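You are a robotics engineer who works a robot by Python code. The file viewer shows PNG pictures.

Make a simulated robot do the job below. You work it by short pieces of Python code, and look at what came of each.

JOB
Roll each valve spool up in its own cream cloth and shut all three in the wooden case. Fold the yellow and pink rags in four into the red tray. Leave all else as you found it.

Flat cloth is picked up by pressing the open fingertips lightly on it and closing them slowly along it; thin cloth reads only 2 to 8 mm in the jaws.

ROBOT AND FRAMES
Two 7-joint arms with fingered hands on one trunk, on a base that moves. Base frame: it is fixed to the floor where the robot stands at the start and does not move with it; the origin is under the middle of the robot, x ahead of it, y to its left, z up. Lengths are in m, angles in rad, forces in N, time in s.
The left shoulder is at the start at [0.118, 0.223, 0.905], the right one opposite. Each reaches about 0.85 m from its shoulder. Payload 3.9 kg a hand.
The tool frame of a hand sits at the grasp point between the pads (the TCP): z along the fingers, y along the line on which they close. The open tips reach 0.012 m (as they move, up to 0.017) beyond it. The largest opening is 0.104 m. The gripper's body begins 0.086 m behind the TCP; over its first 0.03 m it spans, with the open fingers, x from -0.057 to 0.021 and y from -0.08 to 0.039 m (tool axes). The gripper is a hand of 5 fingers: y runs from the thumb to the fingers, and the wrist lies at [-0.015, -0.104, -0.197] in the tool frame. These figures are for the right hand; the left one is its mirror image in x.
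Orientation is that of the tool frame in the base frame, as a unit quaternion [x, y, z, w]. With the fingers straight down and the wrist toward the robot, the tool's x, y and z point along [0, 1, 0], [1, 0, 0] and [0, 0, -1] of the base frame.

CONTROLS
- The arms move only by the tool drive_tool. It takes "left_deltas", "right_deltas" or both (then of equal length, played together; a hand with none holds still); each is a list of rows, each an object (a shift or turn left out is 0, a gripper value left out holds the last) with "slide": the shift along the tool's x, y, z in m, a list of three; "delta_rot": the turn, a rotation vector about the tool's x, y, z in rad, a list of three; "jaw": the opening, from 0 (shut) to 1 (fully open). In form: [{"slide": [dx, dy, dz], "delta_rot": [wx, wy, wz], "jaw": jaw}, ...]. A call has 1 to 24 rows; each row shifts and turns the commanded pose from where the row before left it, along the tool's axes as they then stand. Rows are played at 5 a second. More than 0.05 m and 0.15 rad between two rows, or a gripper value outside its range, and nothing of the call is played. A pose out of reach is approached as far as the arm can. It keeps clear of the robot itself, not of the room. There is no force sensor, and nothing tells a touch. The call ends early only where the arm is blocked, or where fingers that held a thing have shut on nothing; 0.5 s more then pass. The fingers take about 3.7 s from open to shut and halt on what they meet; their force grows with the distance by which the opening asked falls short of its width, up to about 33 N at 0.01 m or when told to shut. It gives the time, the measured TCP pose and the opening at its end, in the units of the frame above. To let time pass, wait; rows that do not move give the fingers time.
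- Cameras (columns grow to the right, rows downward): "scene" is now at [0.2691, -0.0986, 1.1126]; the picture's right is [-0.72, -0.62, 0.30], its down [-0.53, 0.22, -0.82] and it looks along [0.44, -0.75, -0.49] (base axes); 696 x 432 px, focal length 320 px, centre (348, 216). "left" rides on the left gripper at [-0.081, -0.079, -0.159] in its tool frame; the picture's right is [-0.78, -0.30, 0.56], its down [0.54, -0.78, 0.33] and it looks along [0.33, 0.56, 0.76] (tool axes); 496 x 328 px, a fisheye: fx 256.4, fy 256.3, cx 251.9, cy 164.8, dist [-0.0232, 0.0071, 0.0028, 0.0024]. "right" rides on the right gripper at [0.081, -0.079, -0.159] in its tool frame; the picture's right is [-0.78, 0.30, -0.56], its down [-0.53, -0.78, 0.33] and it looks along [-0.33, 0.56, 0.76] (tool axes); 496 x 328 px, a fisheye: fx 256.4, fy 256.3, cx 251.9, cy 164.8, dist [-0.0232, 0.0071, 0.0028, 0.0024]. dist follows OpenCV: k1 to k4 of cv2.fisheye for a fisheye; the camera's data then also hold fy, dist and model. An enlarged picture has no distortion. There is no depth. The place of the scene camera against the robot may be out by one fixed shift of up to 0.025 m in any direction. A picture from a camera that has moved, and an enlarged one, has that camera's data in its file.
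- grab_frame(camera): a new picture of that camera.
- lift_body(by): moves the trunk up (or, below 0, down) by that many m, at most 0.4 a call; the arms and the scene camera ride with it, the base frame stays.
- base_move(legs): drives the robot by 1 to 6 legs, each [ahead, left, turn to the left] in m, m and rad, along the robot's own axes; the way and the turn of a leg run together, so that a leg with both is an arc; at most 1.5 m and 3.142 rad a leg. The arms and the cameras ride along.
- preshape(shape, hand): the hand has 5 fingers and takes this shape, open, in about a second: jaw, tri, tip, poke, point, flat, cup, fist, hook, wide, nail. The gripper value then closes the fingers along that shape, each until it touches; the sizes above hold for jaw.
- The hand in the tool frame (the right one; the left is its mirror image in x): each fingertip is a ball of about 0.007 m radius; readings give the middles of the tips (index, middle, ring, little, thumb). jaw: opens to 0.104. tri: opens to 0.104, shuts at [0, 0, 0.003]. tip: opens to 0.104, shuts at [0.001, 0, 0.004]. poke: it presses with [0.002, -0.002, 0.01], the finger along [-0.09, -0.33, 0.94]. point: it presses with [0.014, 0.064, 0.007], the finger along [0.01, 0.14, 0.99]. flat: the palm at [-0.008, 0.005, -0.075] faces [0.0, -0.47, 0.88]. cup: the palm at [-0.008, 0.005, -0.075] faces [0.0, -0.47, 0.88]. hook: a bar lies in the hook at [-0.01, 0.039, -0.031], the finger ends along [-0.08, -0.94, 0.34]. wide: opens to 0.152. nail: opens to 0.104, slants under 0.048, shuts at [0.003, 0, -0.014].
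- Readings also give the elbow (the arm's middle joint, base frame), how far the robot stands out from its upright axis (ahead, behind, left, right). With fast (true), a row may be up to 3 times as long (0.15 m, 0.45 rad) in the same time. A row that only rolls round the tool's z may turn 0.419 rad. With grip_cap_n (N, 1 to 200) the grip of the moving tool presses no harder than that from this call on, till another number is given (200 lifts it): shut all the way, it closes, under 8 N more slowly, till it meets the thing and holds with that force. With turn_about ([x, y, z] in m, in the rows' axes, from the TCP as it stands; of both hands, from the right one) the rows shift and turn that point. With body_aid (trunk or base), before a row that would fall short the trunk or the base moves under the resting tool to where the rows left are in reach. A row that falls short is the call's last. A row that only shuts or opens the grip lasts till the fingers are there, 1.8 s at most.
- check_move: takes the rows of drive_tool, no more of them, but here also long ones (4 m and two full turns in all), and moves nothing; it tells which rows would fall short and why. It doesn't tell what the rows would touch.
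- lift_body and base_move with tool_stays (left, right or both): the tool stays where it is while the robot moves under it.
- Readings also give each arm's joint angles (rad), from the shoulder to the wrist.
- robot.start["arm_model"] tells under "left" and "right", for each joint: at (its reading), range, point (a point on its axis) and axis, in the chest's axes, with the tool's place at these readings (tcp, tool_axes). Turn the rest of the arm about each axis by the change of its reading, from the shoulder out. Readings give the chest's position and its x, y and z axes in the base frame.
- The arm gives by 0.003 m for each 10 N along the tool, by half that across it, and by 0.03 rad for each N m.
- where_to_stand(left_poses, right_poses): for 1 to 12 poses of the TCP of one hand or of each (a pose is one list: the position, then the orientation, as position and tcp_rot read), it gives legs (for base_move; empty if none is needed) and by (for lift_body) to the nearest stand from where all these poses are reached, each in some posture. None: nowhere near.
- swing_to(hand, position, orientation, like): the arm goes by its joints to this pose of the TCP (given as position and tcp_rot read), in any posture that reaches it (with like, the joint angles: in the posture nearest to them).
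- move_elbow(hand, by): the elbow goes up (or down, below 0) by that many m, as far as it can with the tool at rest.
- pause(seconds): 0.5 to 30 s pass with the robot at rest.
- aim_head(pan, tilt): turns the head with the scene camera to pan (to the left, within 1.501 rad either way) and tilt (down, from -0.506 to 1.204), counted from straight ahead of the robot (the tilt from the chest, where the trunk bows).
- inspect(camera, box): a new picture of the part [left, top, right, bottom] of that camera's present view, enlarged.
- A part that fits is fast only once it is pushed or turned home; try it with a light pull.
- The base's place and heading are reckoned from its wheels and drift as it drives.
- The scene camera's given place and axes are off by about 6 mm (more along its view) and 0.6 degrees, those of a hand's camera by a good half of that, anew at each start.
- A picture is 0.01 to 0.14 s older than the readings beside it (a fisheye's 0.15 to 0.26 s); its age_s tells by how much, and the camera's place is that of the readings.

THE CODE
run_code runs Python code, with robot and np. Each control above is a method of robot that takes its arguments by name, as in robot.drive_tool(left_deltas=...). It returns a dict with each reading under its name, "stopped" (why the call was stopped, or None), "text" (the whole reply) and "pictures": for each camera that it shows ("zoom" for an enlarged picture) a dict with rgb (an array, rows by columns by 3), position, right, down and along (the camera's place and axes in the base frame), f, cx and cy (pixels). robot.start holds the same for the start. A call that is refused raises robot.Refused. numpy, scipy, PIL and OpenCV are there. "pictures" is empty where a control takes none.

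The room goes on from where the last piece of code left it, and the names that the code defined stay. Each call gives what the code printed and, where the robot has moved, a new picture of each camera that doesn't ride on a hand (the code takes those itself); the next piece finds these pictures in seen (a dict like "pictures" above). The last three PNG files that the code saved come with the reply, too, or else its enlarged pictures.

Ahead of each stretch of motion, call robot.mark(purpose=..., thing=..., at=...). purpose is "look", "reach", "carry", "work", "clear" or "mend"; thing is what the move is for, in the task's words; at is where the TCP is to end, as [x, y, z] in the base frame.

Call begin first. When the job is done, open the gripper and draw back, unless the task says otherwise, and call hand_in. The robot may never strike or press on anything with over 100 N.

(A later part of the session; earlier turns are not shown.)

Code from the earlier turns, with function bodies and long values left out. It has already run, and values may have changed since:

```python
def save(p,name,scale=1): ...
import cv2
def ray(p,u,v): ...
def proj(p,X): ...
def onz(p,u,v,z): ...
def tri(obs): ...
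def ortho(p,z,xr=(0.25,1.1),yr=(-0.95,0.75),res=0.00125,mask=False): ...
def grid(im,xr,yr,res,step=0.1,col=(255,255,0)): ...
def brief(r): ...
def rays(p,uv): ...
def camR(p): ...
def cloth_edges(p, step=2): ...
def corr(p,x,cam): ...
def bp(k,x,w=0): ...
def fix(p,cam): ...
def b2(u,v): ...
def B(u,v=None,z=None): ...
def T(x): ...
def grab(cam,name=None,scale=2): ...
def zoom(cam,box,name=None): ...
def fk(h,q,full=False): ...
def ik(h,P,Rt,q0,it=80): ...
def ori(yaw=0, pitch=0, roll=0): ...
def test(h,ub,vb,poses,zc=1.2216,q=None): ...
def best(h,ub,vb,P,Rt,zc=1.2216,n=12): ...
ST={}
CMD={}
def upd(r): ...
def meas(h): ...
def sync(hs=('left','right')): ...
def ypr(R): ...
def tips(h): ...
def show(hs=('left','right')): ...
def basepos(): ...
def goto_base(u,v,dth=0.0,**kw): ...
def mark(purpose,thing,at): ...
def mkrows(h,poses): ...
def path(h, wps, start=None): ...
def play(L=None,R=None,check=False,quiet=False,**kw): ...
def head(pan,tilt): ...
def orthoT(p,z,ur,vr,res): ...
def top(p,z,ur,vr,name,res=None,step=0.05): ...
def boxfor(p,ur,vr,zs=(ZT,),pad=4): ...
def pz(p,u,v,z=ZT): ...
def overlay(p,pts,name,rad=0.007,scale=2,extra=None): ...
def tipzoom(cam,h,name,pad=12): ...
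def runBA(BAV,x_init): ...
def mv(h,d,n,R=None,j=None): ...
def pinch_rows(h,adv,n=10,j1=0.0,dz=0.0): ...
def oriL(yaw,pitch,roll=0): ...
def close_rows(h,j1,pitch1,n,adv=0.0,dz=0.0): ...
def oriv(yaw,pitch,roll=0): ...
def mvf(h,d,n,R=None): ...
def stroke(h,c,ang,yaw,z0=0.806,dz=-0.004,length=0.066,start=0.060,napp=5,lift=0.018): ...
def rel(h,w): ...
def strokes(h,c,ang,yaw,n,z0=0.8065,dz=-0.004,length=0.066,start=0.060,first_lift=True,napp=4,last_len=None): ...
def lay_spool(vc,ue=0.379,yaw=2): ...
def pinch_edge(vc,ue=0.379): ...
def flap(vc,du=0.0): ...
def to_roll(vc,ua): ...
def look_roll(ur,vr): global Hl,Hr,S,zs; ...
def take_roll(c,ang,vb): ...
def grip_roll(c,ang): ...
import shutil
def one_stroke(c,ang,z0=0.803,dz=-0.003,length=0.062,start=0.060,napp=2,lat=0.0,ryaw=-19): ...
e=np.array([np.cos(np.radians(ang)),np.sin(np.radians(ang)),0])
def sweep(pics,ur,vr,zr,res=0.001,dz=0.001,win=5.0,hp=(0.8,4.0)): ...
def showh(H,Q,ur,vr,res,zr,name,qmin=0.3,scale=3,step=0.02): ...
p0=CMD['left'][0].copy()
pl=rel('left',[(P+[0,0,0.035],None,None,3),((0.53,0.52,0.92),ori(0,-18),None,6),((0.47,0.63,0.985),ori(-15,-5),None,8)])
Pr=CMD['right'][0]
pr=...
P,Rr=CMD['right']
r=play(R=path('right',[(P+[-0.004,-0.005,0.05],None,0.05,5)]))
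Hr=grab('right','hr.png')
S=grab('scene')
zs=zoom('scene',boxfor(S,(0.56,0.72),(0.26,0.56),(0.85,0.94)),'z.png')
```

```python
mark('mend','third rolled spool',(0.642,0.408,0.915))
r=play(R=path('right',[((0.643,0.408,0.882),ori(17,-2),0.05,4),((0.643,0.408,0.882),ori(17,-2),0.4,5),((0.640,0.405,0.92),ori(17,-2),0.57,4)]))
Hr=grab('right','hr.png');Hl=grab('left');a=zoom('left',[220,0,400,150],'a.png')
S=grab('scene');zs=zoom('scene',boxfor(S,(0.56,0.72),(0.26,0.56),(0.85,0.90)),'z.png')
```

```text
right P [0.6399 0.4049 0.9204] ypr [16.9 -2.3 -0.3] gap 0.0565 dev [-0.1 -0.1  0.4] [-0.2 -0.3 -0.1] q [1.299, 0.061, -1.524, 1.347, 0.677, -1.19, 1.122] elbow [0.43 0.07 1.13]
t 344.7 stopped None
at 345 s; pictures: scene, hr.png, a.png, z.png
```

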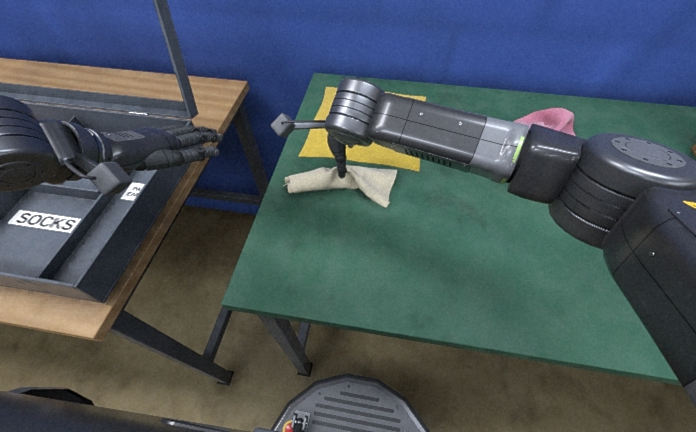

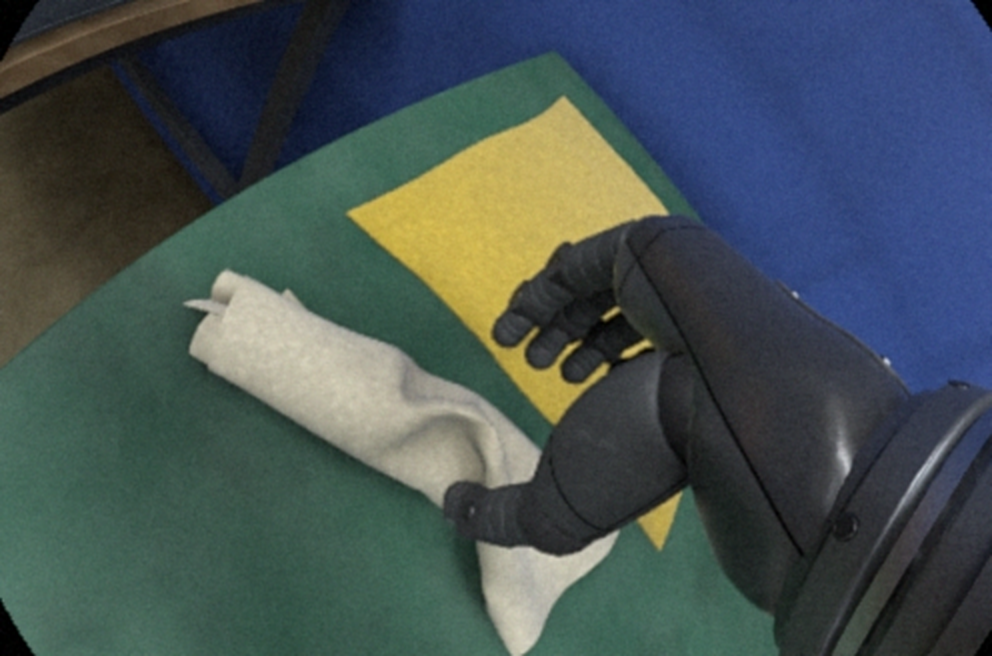

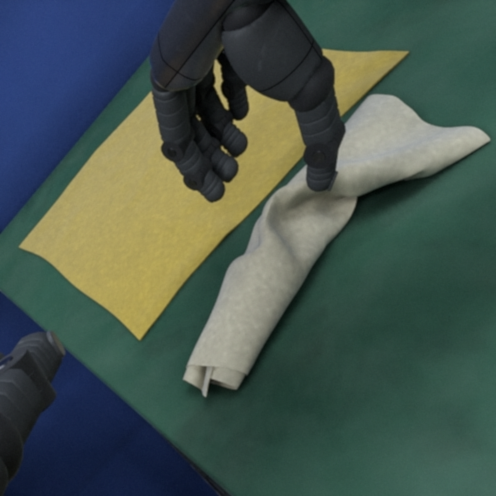

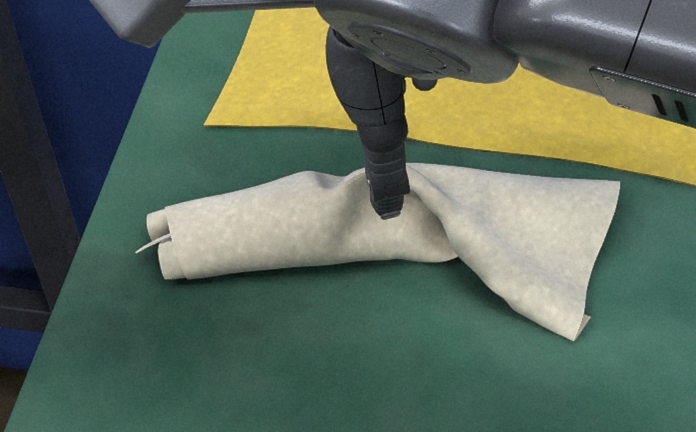

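```python
mark('look','third spool inside its cloth',(0.60,0.19,0.93))
pr=path('right',[((0.59,0.19,0.925),ori(62,-28),0.57,11)])
r=play(R=pr,check=True)
if 'every row' in r['text']:
    r=play(R=pr)
    Hr=grab('right','hr.png');Hl=grab('left')
    ur=(0.56,0.72);vr=(0.26,0.56)
    S=grab('scene');zs=zoom('scene',boxfor(S,ur,vr,(0.85,0.90)),'z.png')
    zr_=zoom('right',boxfor(Hr,(0.57,0.70),(0.28,0.42),(0.85,0.88)),'a.png')
    zl=zoom('left',boxfor(Hl,ur,vr,(0.85,0.89)))
    H,Q=sweep([zs,zl],ur,vr,(0.845,0.90),win=4)
    showh(H,Q,ur,vr,0.001,(0.845,0.90),'o.png',scale=3)
```

```text
right rows 11 max step 0.030 rot 0.123
every row is in reach
right fingertips at the last pose, as now bent (base frame): [[0.562, 0.305, 0.938], [0.578, 0.299, 0.938], [0.592, 0.293, 0.943], [0.605, 0.284, 0.954], [0.545, 0.242, 0.905]]
right P [0.5886 0.1907 0.9255] ypr [ 61.6 -27.9  -0.1] gap 0.0565 dev [-1.4  0.7  0.5] [-0.1 -0.  -0.4] q [1.705, 0.817, -2.316, 1.754, 0.948, 0.26, 0.504] elbow [ 0.35 -0.16  1.24]
t 347.9 stopped None
at 348 s; pictures: scene, z.png, a.png, o.png
```

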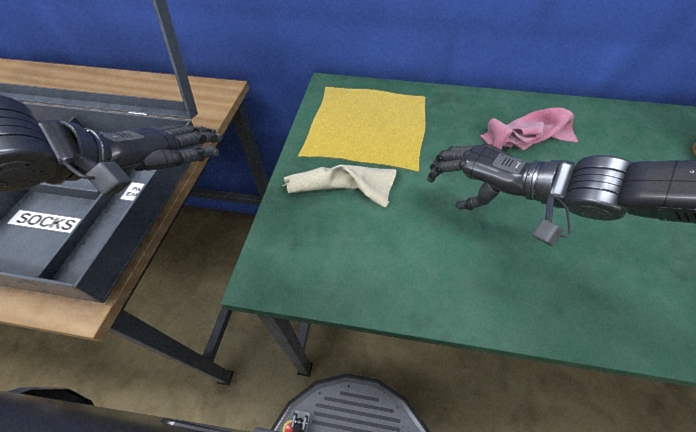

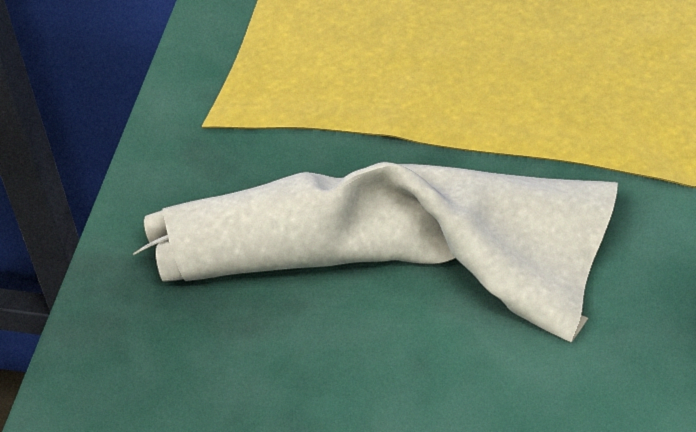

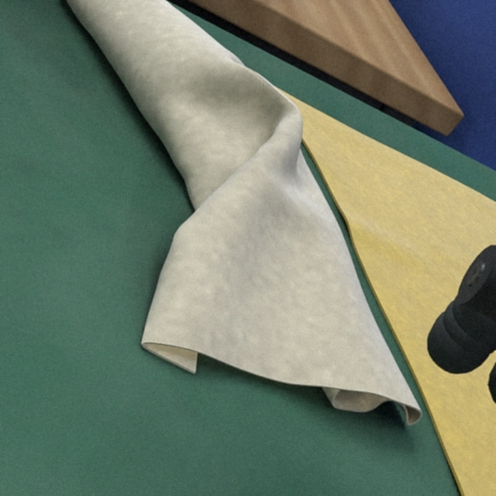

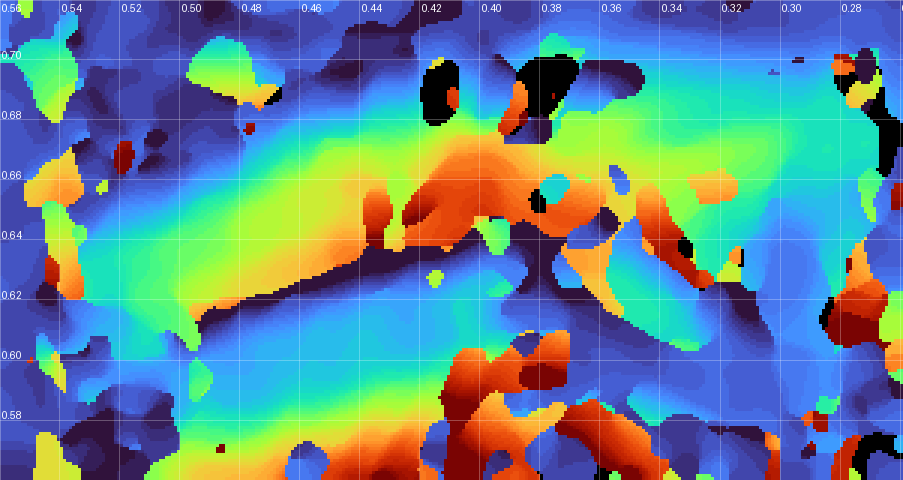

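```python
top(zs,0.862,(0.56,0.72),(0.26,0.56),'o.png',step=0.02)
mark('mend','third rolled spool',(0.648,0.408,0.8605))
pr=path('right',[((0.635,0.35,0.935),ori(26,-7),0.68,9),((0.648,0.408,0.895),ori(17,-2),0.68,5),((0.648,0.408,0.8605),ori(17,-2),0.68,5)])
r=play(R=pr,check=True)
if 'every row' in r['text']:
    r=play(R=pr); print(tips('right'))
    Hr=grab('right','hr.png');Hl=grab('left');a=zoom('left',[220,0,400,150],'a.png')
```

```text
right rows 19 max step 0.025 rot 0.110
every row is in reach
right fingertips at the last pose, as now bent (base frame): [[0.614, 0.516, 0.858], [0.621, 0.5, 0.858], [0.629, 0.486, 0.862], [0.636, 0.473, 0.875], [0.55, 0.48, 0.857]]
right P [0.6486 0.4093 0.8627] ypr [16.7 -2.3  0.1] gap 0.069 dev [0.6 1.3 2.2] [ 0.2 -0.2 -0.3] q [1.166, 0.014, -1.496, 1.206, 0.564, -1.094, 1.08] elbow [0.42 0.09 1.09]
t 352.0 stopped None
[[0.6873 0.4275 0.8603]
 [0.6923 0.4108 0.8603]
 [0.6978 0.3941 0.8635]
 [0.7029 0.3804 0.8772]
 [0.6074 0.3975 0.8583]]
at 352 s; pictures: scene, o.png, hr.png, a.png
```

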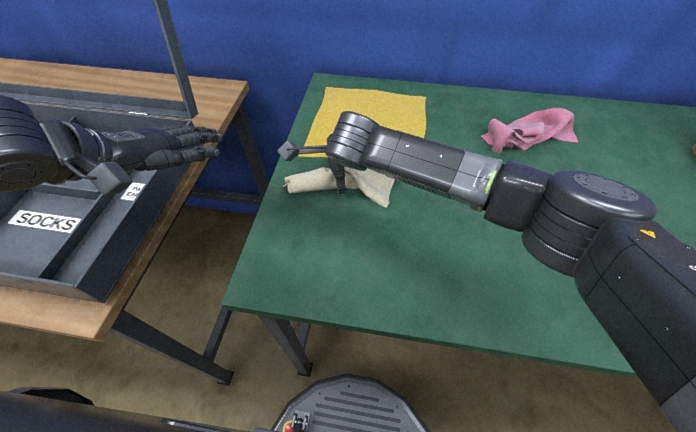

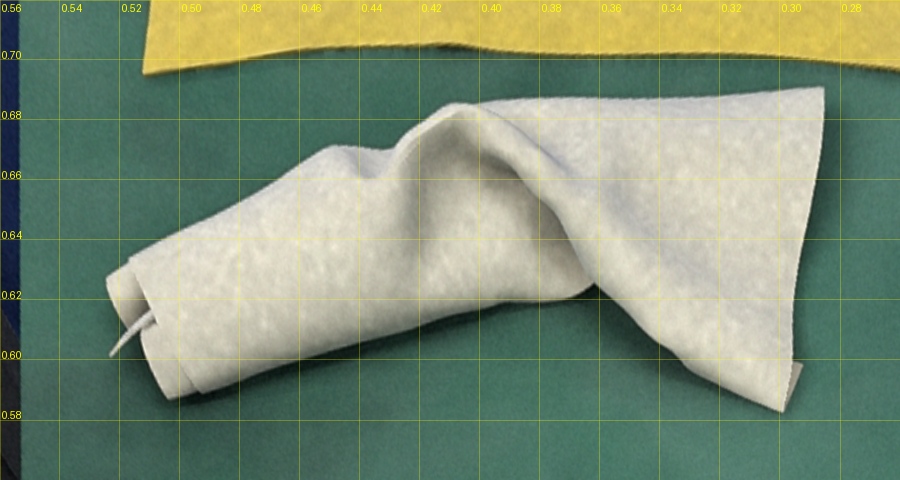

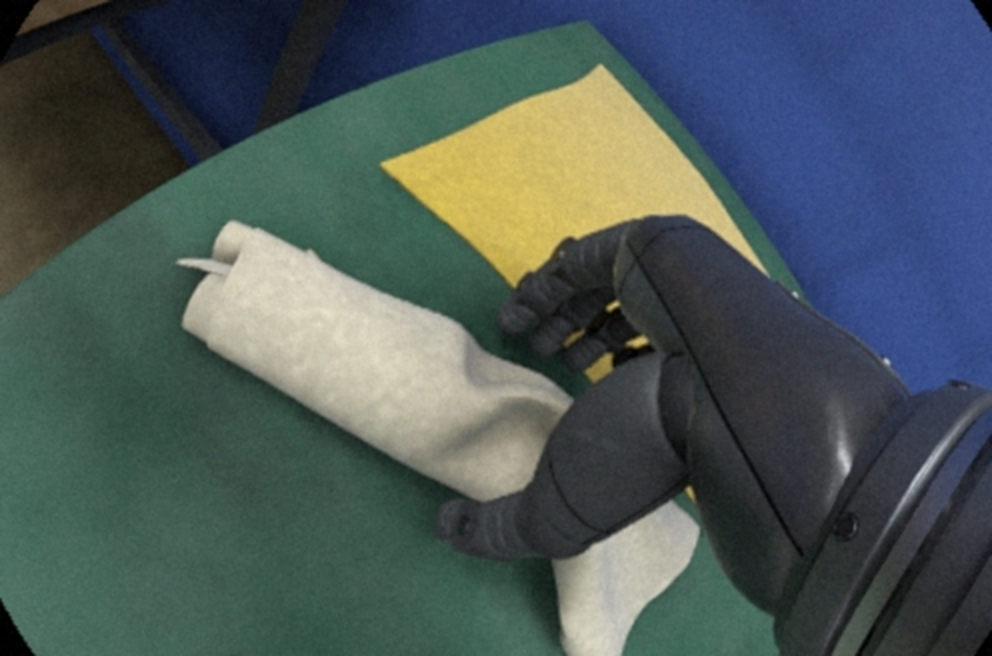

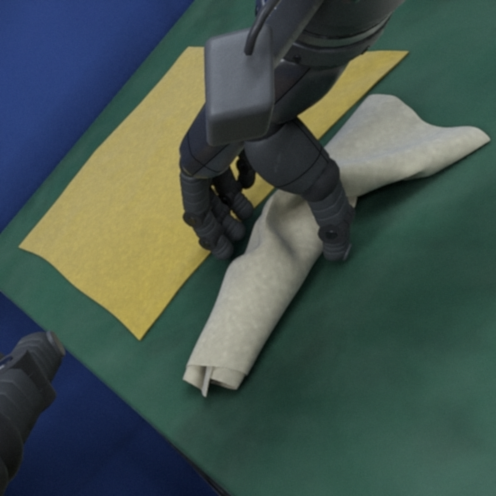

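```python
P,Rr=CMD['right']
r=play(R=[(P,Rr,j) for j in (0.61,0.54,0.47,0.40,0.33,0.26,0.19,0.12,0.08,0.08)],grip_cap_n=15)
print(ST['right_fingertips'])
r=play(R=path('right',[(P+[0,0,0.025],None,0.05,4)]))
print(ST['right_fingertips'])
Hr=grab('right','hr.png');Hl=grab('left');a=zoom('left',[220,0,400,150],'a.png')
S=grab('scene');zs=zoom('scene',boxfor(S,(0.56,0.72),(0.26,0.56),(0.85,0.90)),'z.png')
```

```text
right P [0.6481 0.409  0.8616] ypr [16.7 -2.3  0.1] gap 0.0252 dev [0.1 1.  1.1] [ 0.2 -0.2 -0.3] q [1.164, 0.016, -1.497, 1.206, 0.562, -1.093, 1.082] elbow [0.42 0.09 1.09]
t 355.0 stopped None
[[0.0045, 0.0198, 0.0039], [-0.0102, 0.0202, 0.0027], [-0.0272, 0.0187, 0.001], [-0.0421, 0.0181, -0.0113], [0.003, -0.0146, 0.0019]]
right P [0.6486 0.4093 0.8846] ypr [16.7 -2.2  0. ] gap 0.022 dev [ 0.6  1.3 -0.9] [ 0.1 -0.1 -0.3] q [1.206, 0.024, -1.491, 1.246, 0.599, -1.134, 1.082] elbow [0.42 0.08 1.1 ]
t 356.3 stopped None
[[0.0059, 0.0199, 0.0043], [-0.0118, 0.0188, 0.0049], [-0.027, 0.0167, 0.0001], [-0.0421, 0.0155, -0.0123], [0.003, -0.0146, 0.0019]]
at 357 s; pictures: scene, hr.png, a.png, z.png
```

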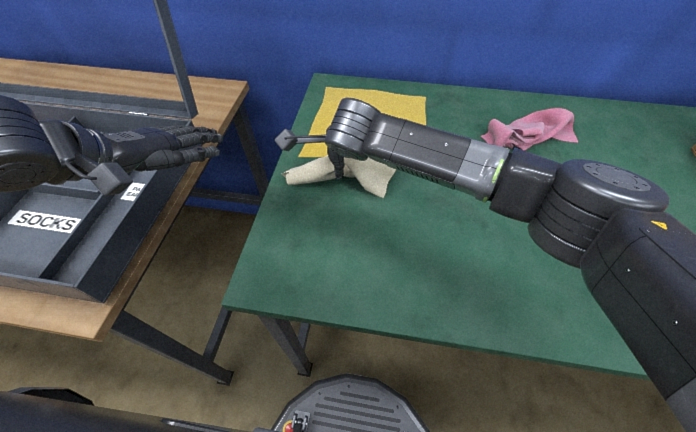

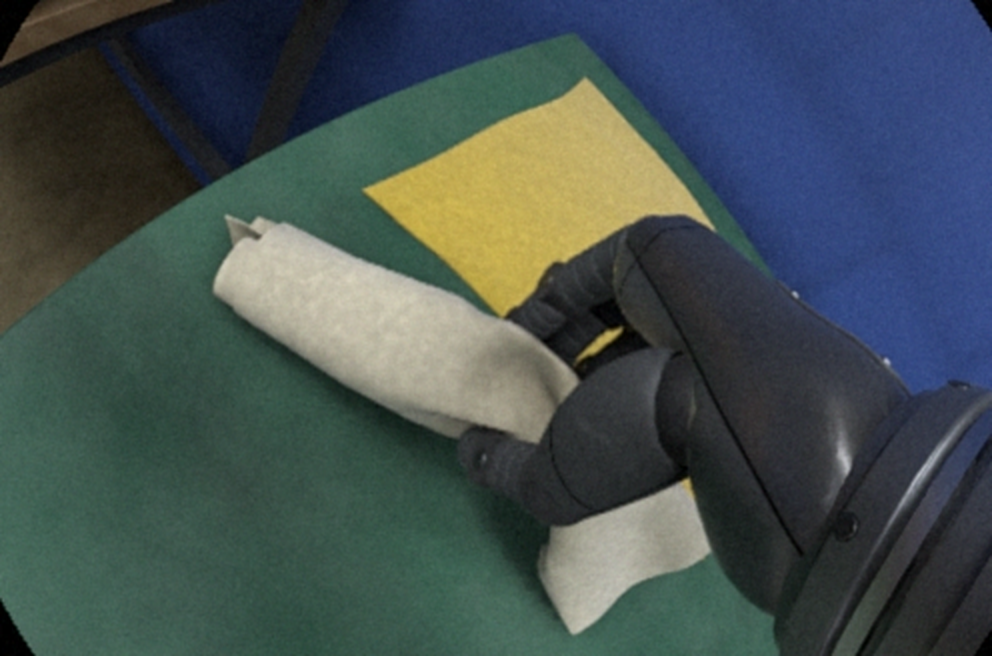

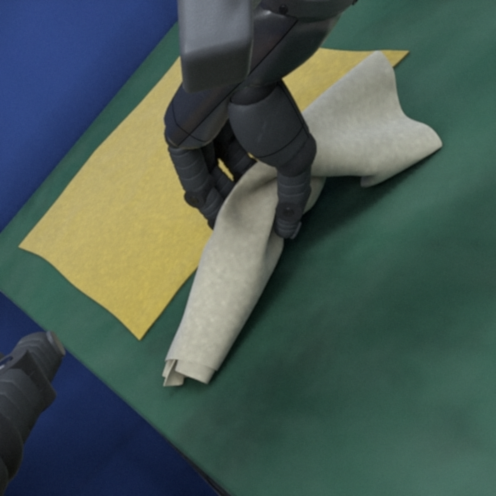

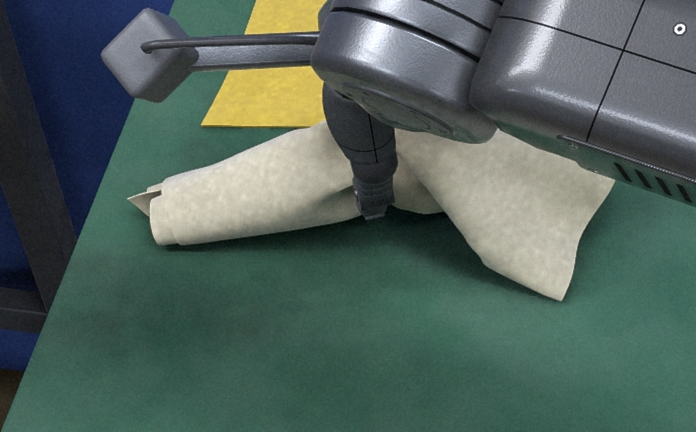

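```python
r=play(R=path('right',[((0.635,0.385,0.97),ori(5,-2),0.05,8)]))
print(ST['right_fingertips'])
Hr=grab('right','hr.png');Hl=grab('left');a=zoom('left',[200,0,400,170],'a.png')
S=grab('scene');zs=zoom('scene',boxfor(S,(0.56,0.72),(0.24,0.54),(0.85,0.98)),'z.png')
```

```text
right P [0.6346 0.3854 0.9698] ypr [ 4.7 -2.   0.1] gap 0.0075 dev [-0.4  0.4 -0.2] [ 0.1  0.  -0.3] q [1.311, 0.066, -1.403, 1.436, 0.634, -1.456, 1.258] elbow [0.44 0.07 1.14]
t 363.5 stopped None
[[0.0054, 0.0123, 0.004], [-0.0104, 0.0107, 0.0033], [-0.0269, 0.009, -0.0016], [-0.0416, 0.0086, -0.0113], [0.0009, -0.002, 0.0006]]
at 365 s; pictures: scene, hr.png, a.png, z.png
```

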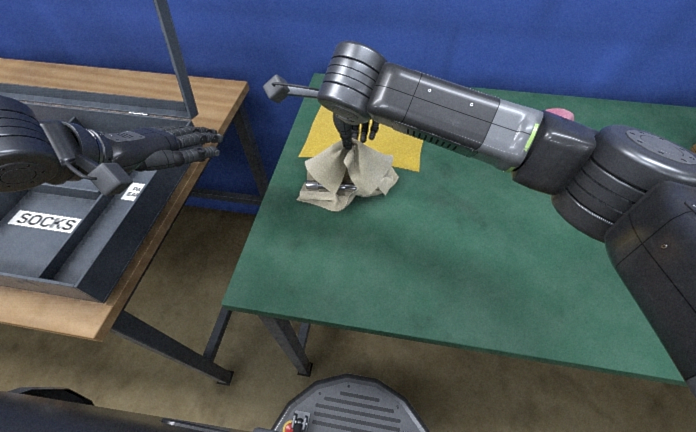

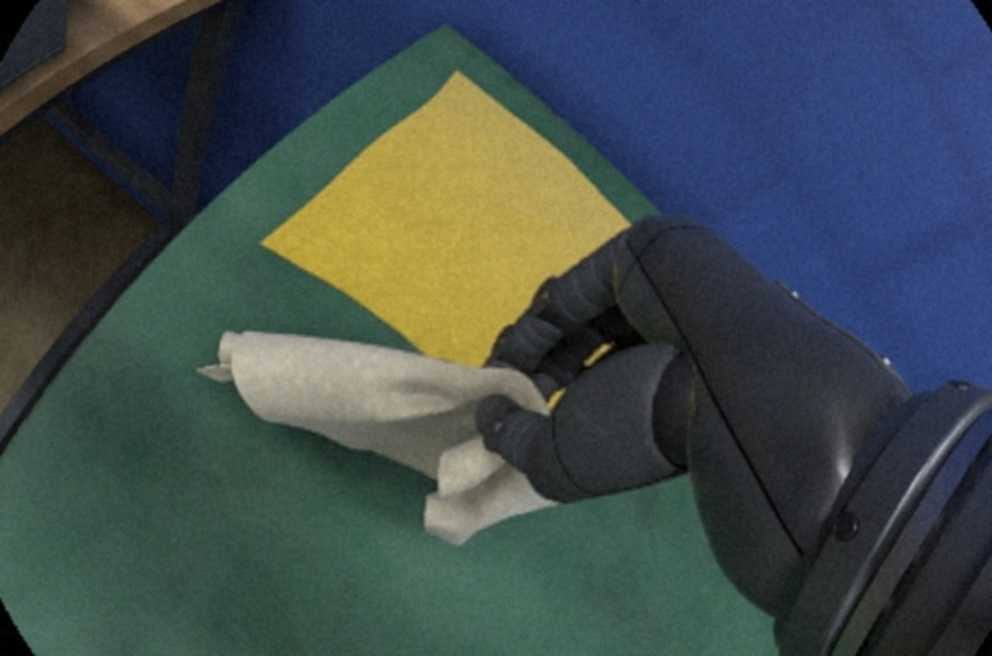

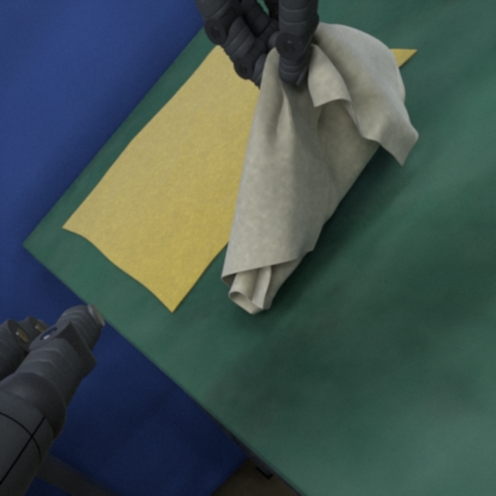

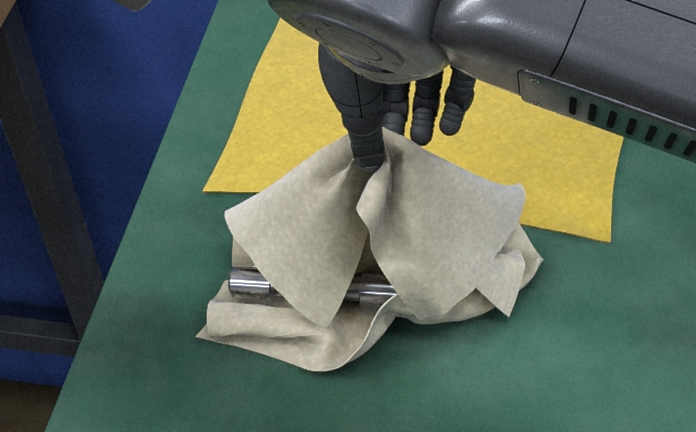

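```python
Hr=grab('right','hr.png');Hl=grab('left');a=zoom('left',[200,0,400,170],'a.png')
S=grab('scene');zs=zoom('scene',boxfor(S,(0.52,0.72),(0.24,0.54),(0.85,0.98)),'z.png')
```

```text
at 366 s; pictures: hr.png, a.png, z.png
```

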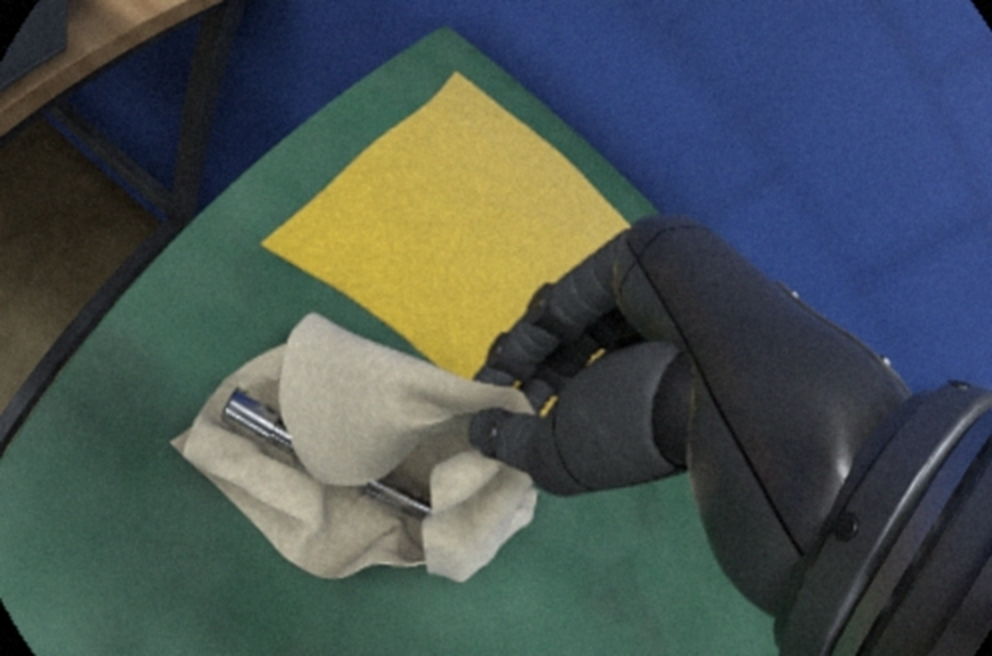

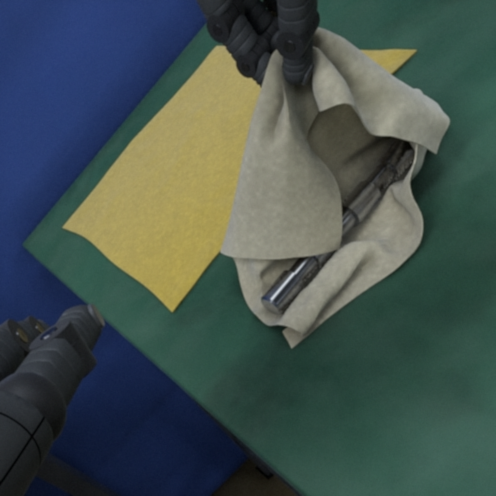

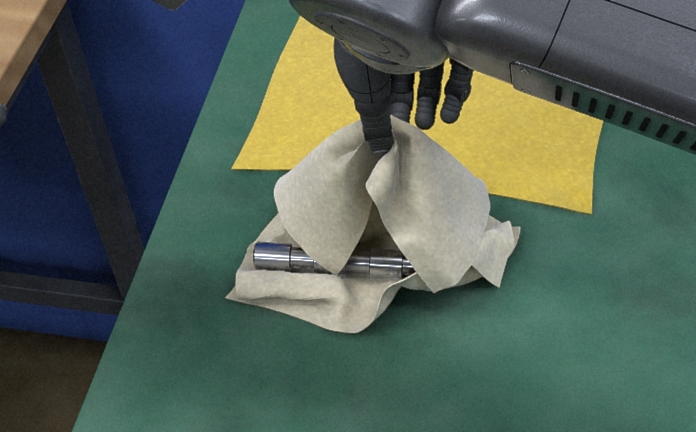

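```python
top(zs,0.860,(0.52,0.72),(0.26,0.54),'o2.png',step=0.02)
mark('mend','third cream cloth',(0.74,0.385,0.885))
pr=path('right',[((0.69,0.385,0.965),ori(14,-8),0.05,6),((0.738,0.385,0.915),ori(22,-14),0.05,6),((0.742,0.385,0.89),ori(22,-14),0.05,3)])
r=play(R=pr,check=True)
if 'every row' in r['text']:
    r=play(R=pr)
    Hr=grab('right','hr.png');Hl=grab('left')
    S=grab('scene');zs=zoom('scene',boxfor(S,(0.52,0.78),(0.24,0.54),(0.85,0.90)),'z.png')
    shutil.copy('o2.png','o3.png')
```

```text
right rows 15 max step 0.014 rot 0.041
every row is in reach
right fingertips at the last pose, as now bent (base frame): [[0.685, 0.495, 0.889], [0.693, 0.48, 0.889], [0.703, 0.467, 0.893], [0.702, 0.448, 0.903], [0.675, 0.482, 0.886]]
right P [0.7415 0.3852 0.8907] ypr [ 21.6 -14.3   0.2] gap 0.0 dev [-0.5  0.2  0.7] [ 0.2 -0.2 -0.3] q [1.199, 0.045, -1.454, 1.016, 0.518, -0.77, 0.925] elbow [0.42 0.08 1.1 ]
t 369.7 stopped None
at 370 s; pictures: scene, hr.png, z.png, o3.png
```

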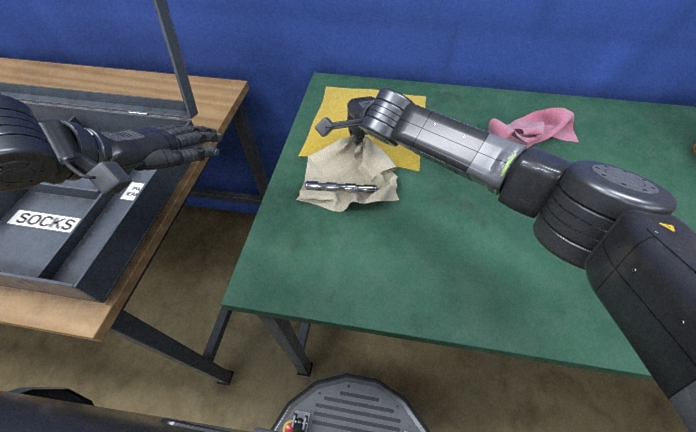

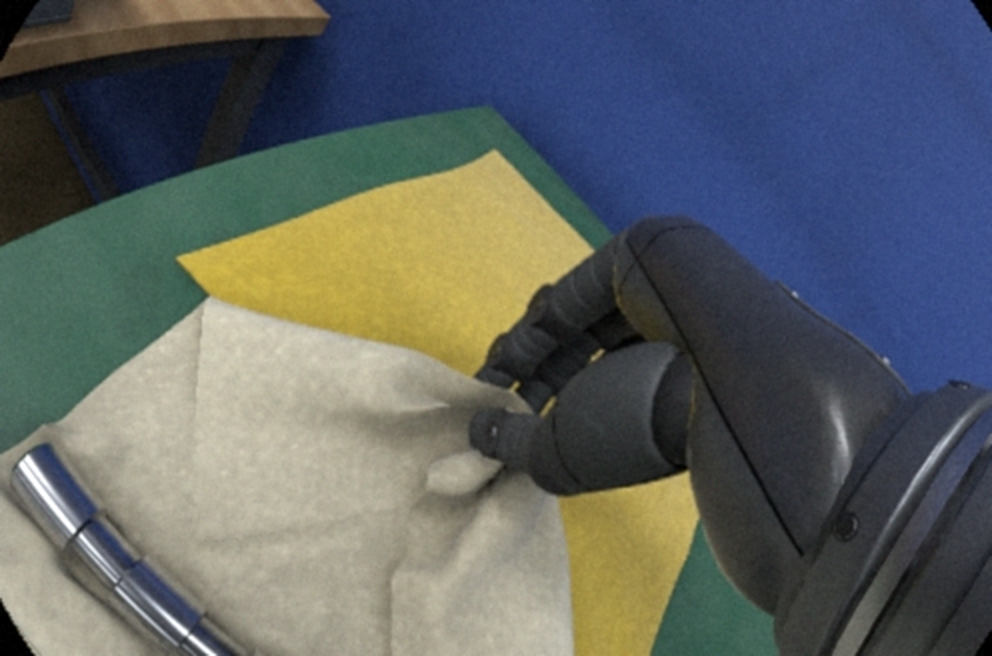

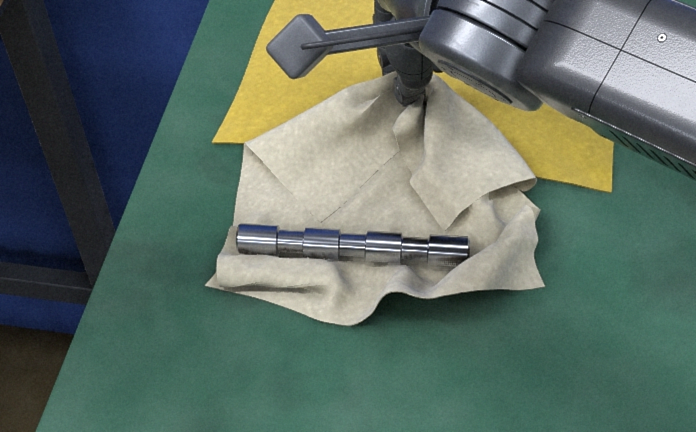

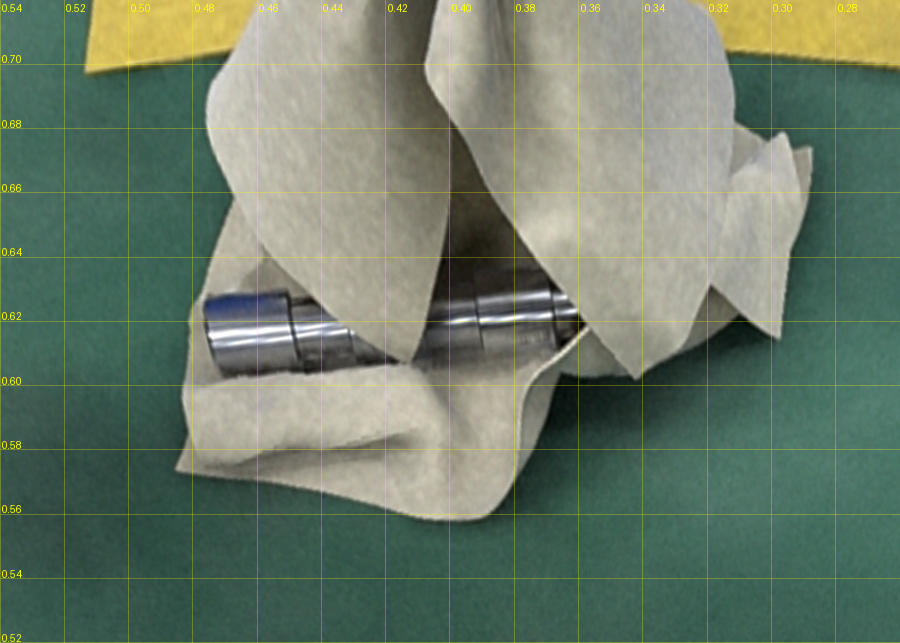

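```python
pr=path('right',[((0.742,0.385,0.89),ori(22,-14),0.3,4),((0.72,0.385,0.94),ori(18,-10),0.36,4),((0.64,0.39,0.93),ori(6,-2),0.36,5)])
r=play(R=pr)
Hr=grab('right');Hl=grab('left');S=grab('scene')
ur=(0.54,0.72);vr=(0.27,0.51)
zl=zoom('left',boxfor(Hl,ur,vr,(0.85,0.88)));zr_=zoom('right',boxfor(Hr,ur,vr,(0.85,0.88)));zs=zoom('scene',boxfor(S,ur,vr,(0.85,0.88)))
top(zl,0.863,ur,vr,'a.png',step=0.02);top(zr_,0.863,ur,vr,'b.png',step=0.02);top(zs,0.863,ur,vr,'c.png',step=0.02)
print(T(zl['position']),T(zr_['position']),T(zs['position']))
```

```text
right P [0.6389 0.3903 0.9302] ypr [ 5.6 -2.2  0.1] gap 0.0365 dev [-1.1  0.3  0.2] [ 0.2 -0.2 -0.4] q [1.251, 0.049, -1.438, 1.375, 0.579, -1.374, 1.255] elbow [0.43 0.08 1.12]
t 374.2 stopped None
[0.3579 0.5753 1.1383] [0.5509 0.4611 1.0827] [0.1881 0.3095 1.384 ]
at 374 s; pictures: scene, a.png, b.png, c.png
```

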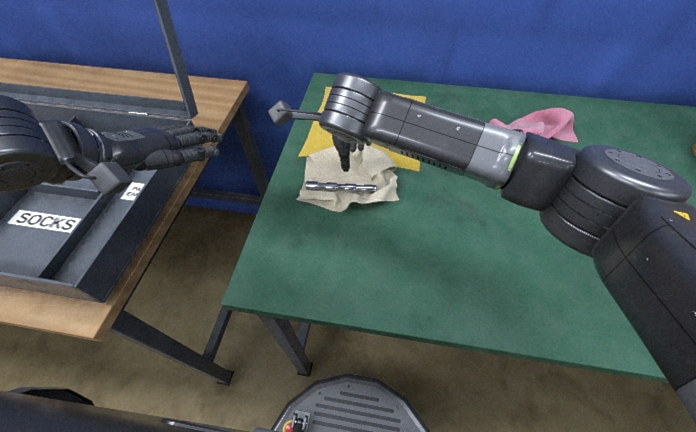

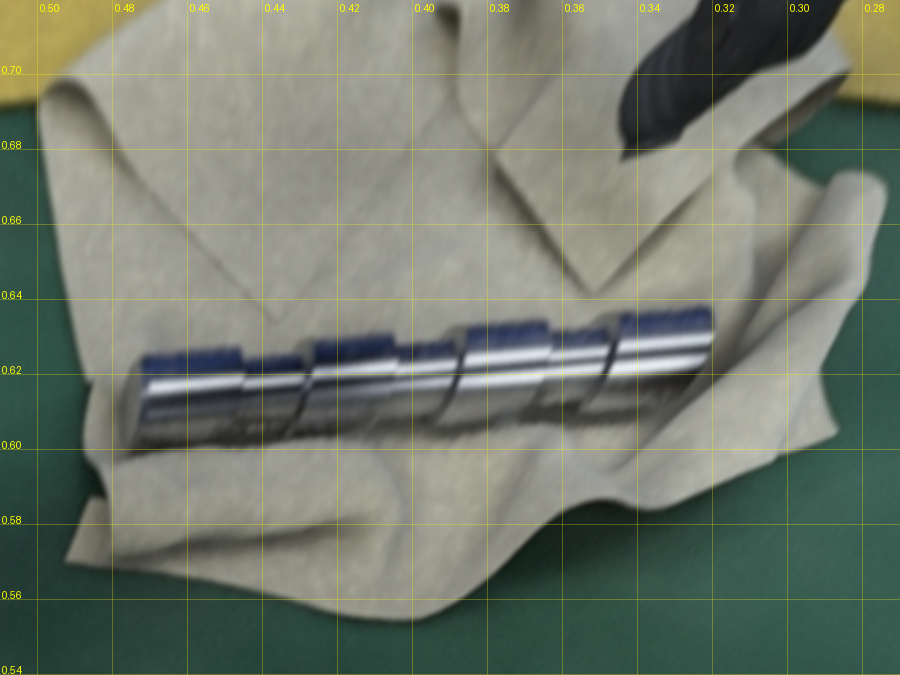

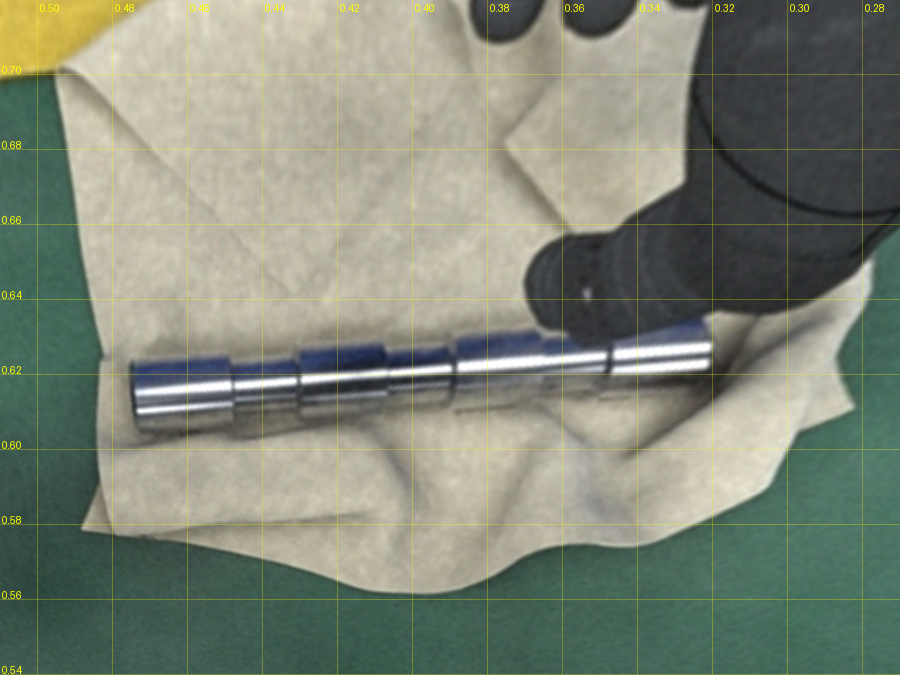

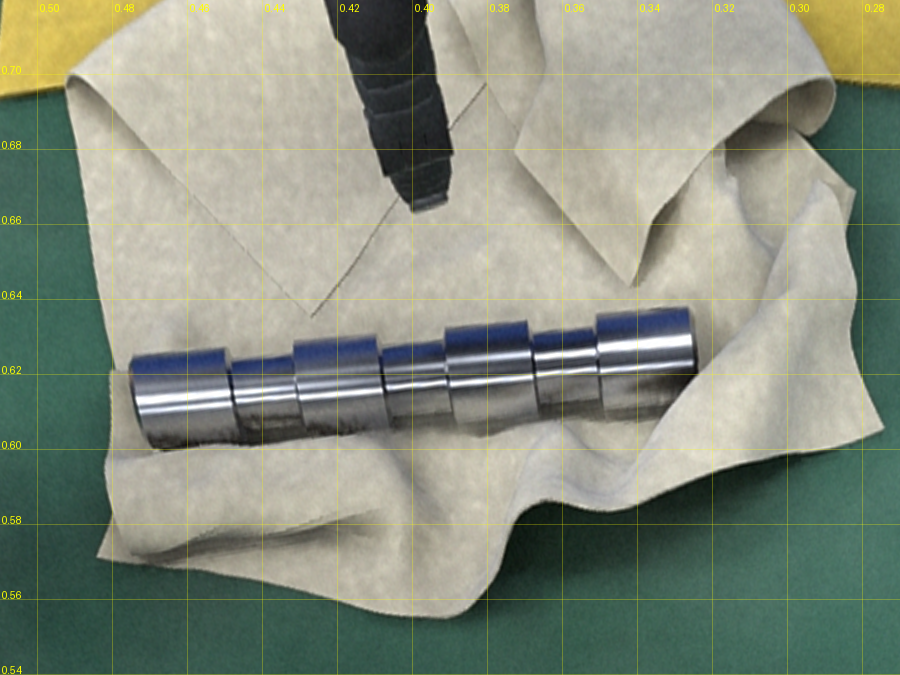

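```python
sync(['right'])
mark('mend','third valve spool, off its cloth',(0.618,0.402,0.8625))
r=play(R=path('right',[((0.618,0.402,0.89),ori(4.5,0),0.30,4),((0.618,0.402,0.8625),ori(4.5,0),0.30,4)]))
P,Rr=CMD['right']
r=play(R=[(P,Rr,j) for j in (0.22,0.14,0.06,0.05,0.05)],grip_cap_n=12)
print(ST['right_fingertips'])
r=play(R=mv('right',(0,0,0.035),5))
print(ST['right_fingertips'])
Hr=grab('right','hr.png');Hl=grab('left');a=zoom('left',[220,0,420,170],'a.png')
S=grab('scene');zs=zoom('scene',boxfor(S,(0.54,0.72),(0.26,0.52),(0.85,0.92)),'z.png')
```

```text
right P [0.6185 0.4015 0.8628] ypr [ 4.8  0.1 -0.2] gap 0.0313 dev [ 0.5 -0.5  0.3] [-0.2  0.1  0.3] q [1.157, 0.003, -1.51, 1.3, 0.522, -1.312, 1.314] elbow [0.42 0.09 1.09]
t 376.1 stopped None
right P [0.6182 0.4014 0.8632] ypr [ 4.9  0.1 -0.2] gap 0.0212 dev [ 0.2 -0.6  0.7] [-0.2  0.1  0.4] q [1.157, 0.005, -1.51, 1.302, 0.522, -1.312, 1.314] elbow [0.42 0.09 1.09]
t 377.5 stopped None
[[0.0055, 0.0167, 0.0037], [-0.0105, 0.0163, 0.003], [-0.0278, 0.0156, 0.0007], [-0.0436, 0.0142, -0.0114], [0.001, -0.015, 0.0021]]
right P [0.618  0.4013 0.8976] ypr [ 4.8  0.1 -0.2] gap 0.0209 dev [ 0.  -0.7  0.1] [-0.2  0.1  0.3] q [1.199, 0.014, -1.466, 1.358, 0.557, -1.382, 1.295] elbow [0.42 0.09 1.1 ]
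t 378.8 stopped None
[[0.0055, 0.0167, 0.0037], [-0.0105, 0.0163, 0.003], [-0.0277, 0.0147, 0.0001], [-0.0436, 0.0142, -0.0114], [0.001, -0.015, 0.0021]]
at 379 s; pictures: scene, hr.png, a.png, z.png
```

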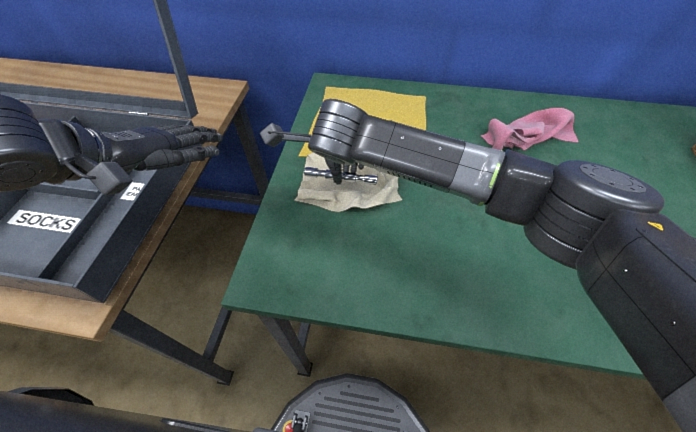

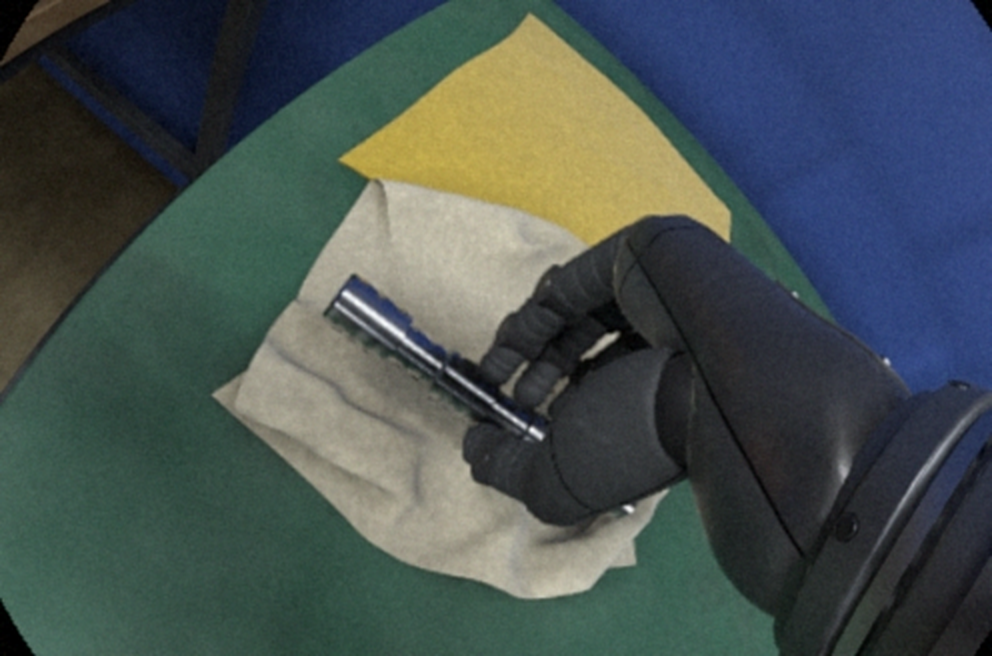

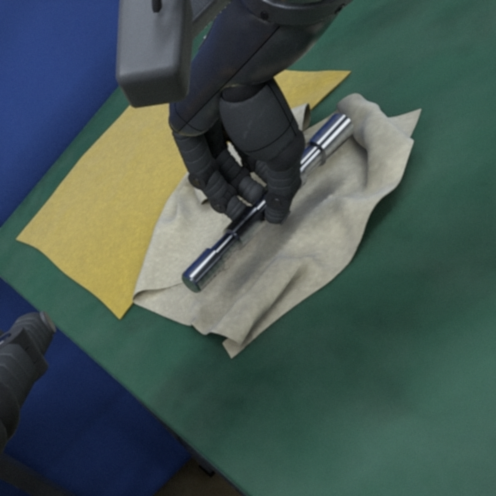

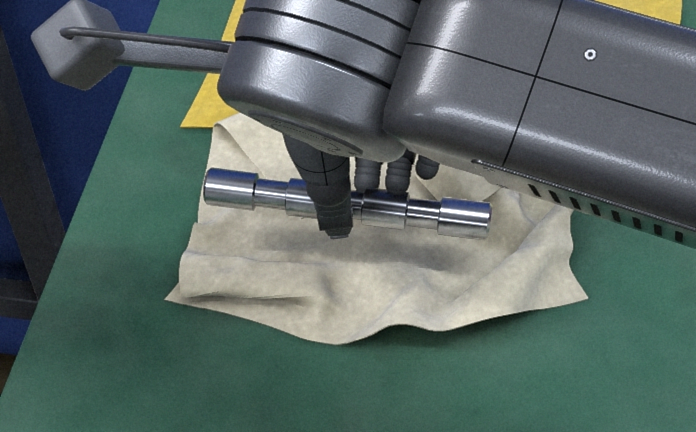

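```python
mark('mend','third valve spool, set aside',(0.56,0.03,0.862))
r=play(R=path('right',[((0.575,0.12,0.892),ori(8,0),None,10),((0.56,0.03,0.875),ori(8,0),None,4),((0.56,0.03,0.8618),ori(8,0),None,4),((0.56,0.03,0.8618),ori(8,0),0.15,1),((0.56,0.03,0.8625),ori(8,0),0.34,6)]))
Hr=grab('right');A1=zoom('right',[140,120,330,280],'a.png')
Hl=grab('left');S=grab('scene');ur=(0.54,0.80);vr=(0.26,0.52)
zs=zoom('scene',boxfor(S,ur,vr,(0.85,0.88)),'z.png');top(zs,0.853,ur,vr,'o.png',step=0.02)
import time; time.sleep(1.0)
A2=zoom('right',[140,120,330,280]); print(np.abs(cv2.GaussianBlur(A1['rgb'].astype(float),(0,0),2)-cv2.GaussianBlur(A2['rgb'].astype(float),(0,0),2)).max())
```

```text
STOPPED stopped in row 11 (right hand): the held thing left the tool; the commanded pose is now the measured one
time: 381.2
left_position: [0.3762, 0.6894, 0.9852]
left_tcp_rot: [0.747, 0.663, 0.028, 0.033]
left_finger_gap: 0.096
left_shape: flat
left_fingertips: [[-0.0119, 0.0967, -0.0249], [0.01, 0.1062, -0.0194], [0.0316, 0.0958, -0.0244], [0.0555, 0.0759, -0.0354], [-0.04, 0.0563, -0.0463]]
left_joint angles: [0.749, 1.665, -0.972, 2.313, 1.033, -0.71, 0.654]
left_elbow: [-0.005, 0.853, 1.241]
right_position: [0.5526, 0.1985, 0.8932]
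right_tcp_rot: [0.601, 0.799, 0.0, 0.002]
right_finger_gap: 0.007
right_shape: jaw
right_fingertips: [[0.0061, 0.0104, 0.0042], [-0.011, 0.0095, 0.004], [-0.0271, 0.0099, 0.0003], [-0.0427, 0.0117, -0.012], [0.0003, -0.009, 0.0022]]
right_joint angles: [1.124, 0.883, -1.443, 1.979, 0.635, -1.138, 1.114]
right_elbow: [0.34, -0.122, 1.126]
right joints allow a turn about the tool's z of: [2.094, -3.665]
trunk travel left (down, up): [-0.337, 0.054]
robot x, y, heading: [0.0607, 0.3035, 0.145]
stands out: [0.52, 0.34, 0.62, 0.53]
chest position: [0.0348, 0.3022, 1.2228]
chest axes: [[0.9896, 0.1431, -0.0118], [-0.1431, 0.9897, -0.0002], [0.0117, 0.0019, 0.9999]]
head pan, tilt: [0.15, 0.948]
stopped in row 11 (right hand): the held thing left the tool; the commanded pose is now the measured one
right P [0.575  0.1189 0.8932] ypr [ 8.  -0.1 -0.2] gap 0.007 dev [0. 0. 0.] [0. 0. 0.] q [1.124, 0.883, -1.443, 1.979, 0.635, -1.138, 1.114] elbow [ 0.32 -0.17  1.13]
t 381.2 stopped stopped in row 11 (right hand): the held thing left the tool; the commanded pose is now the measured one
6.280036426919082
at 381 s; pictures: scene, a.png, z.png, o.png
```

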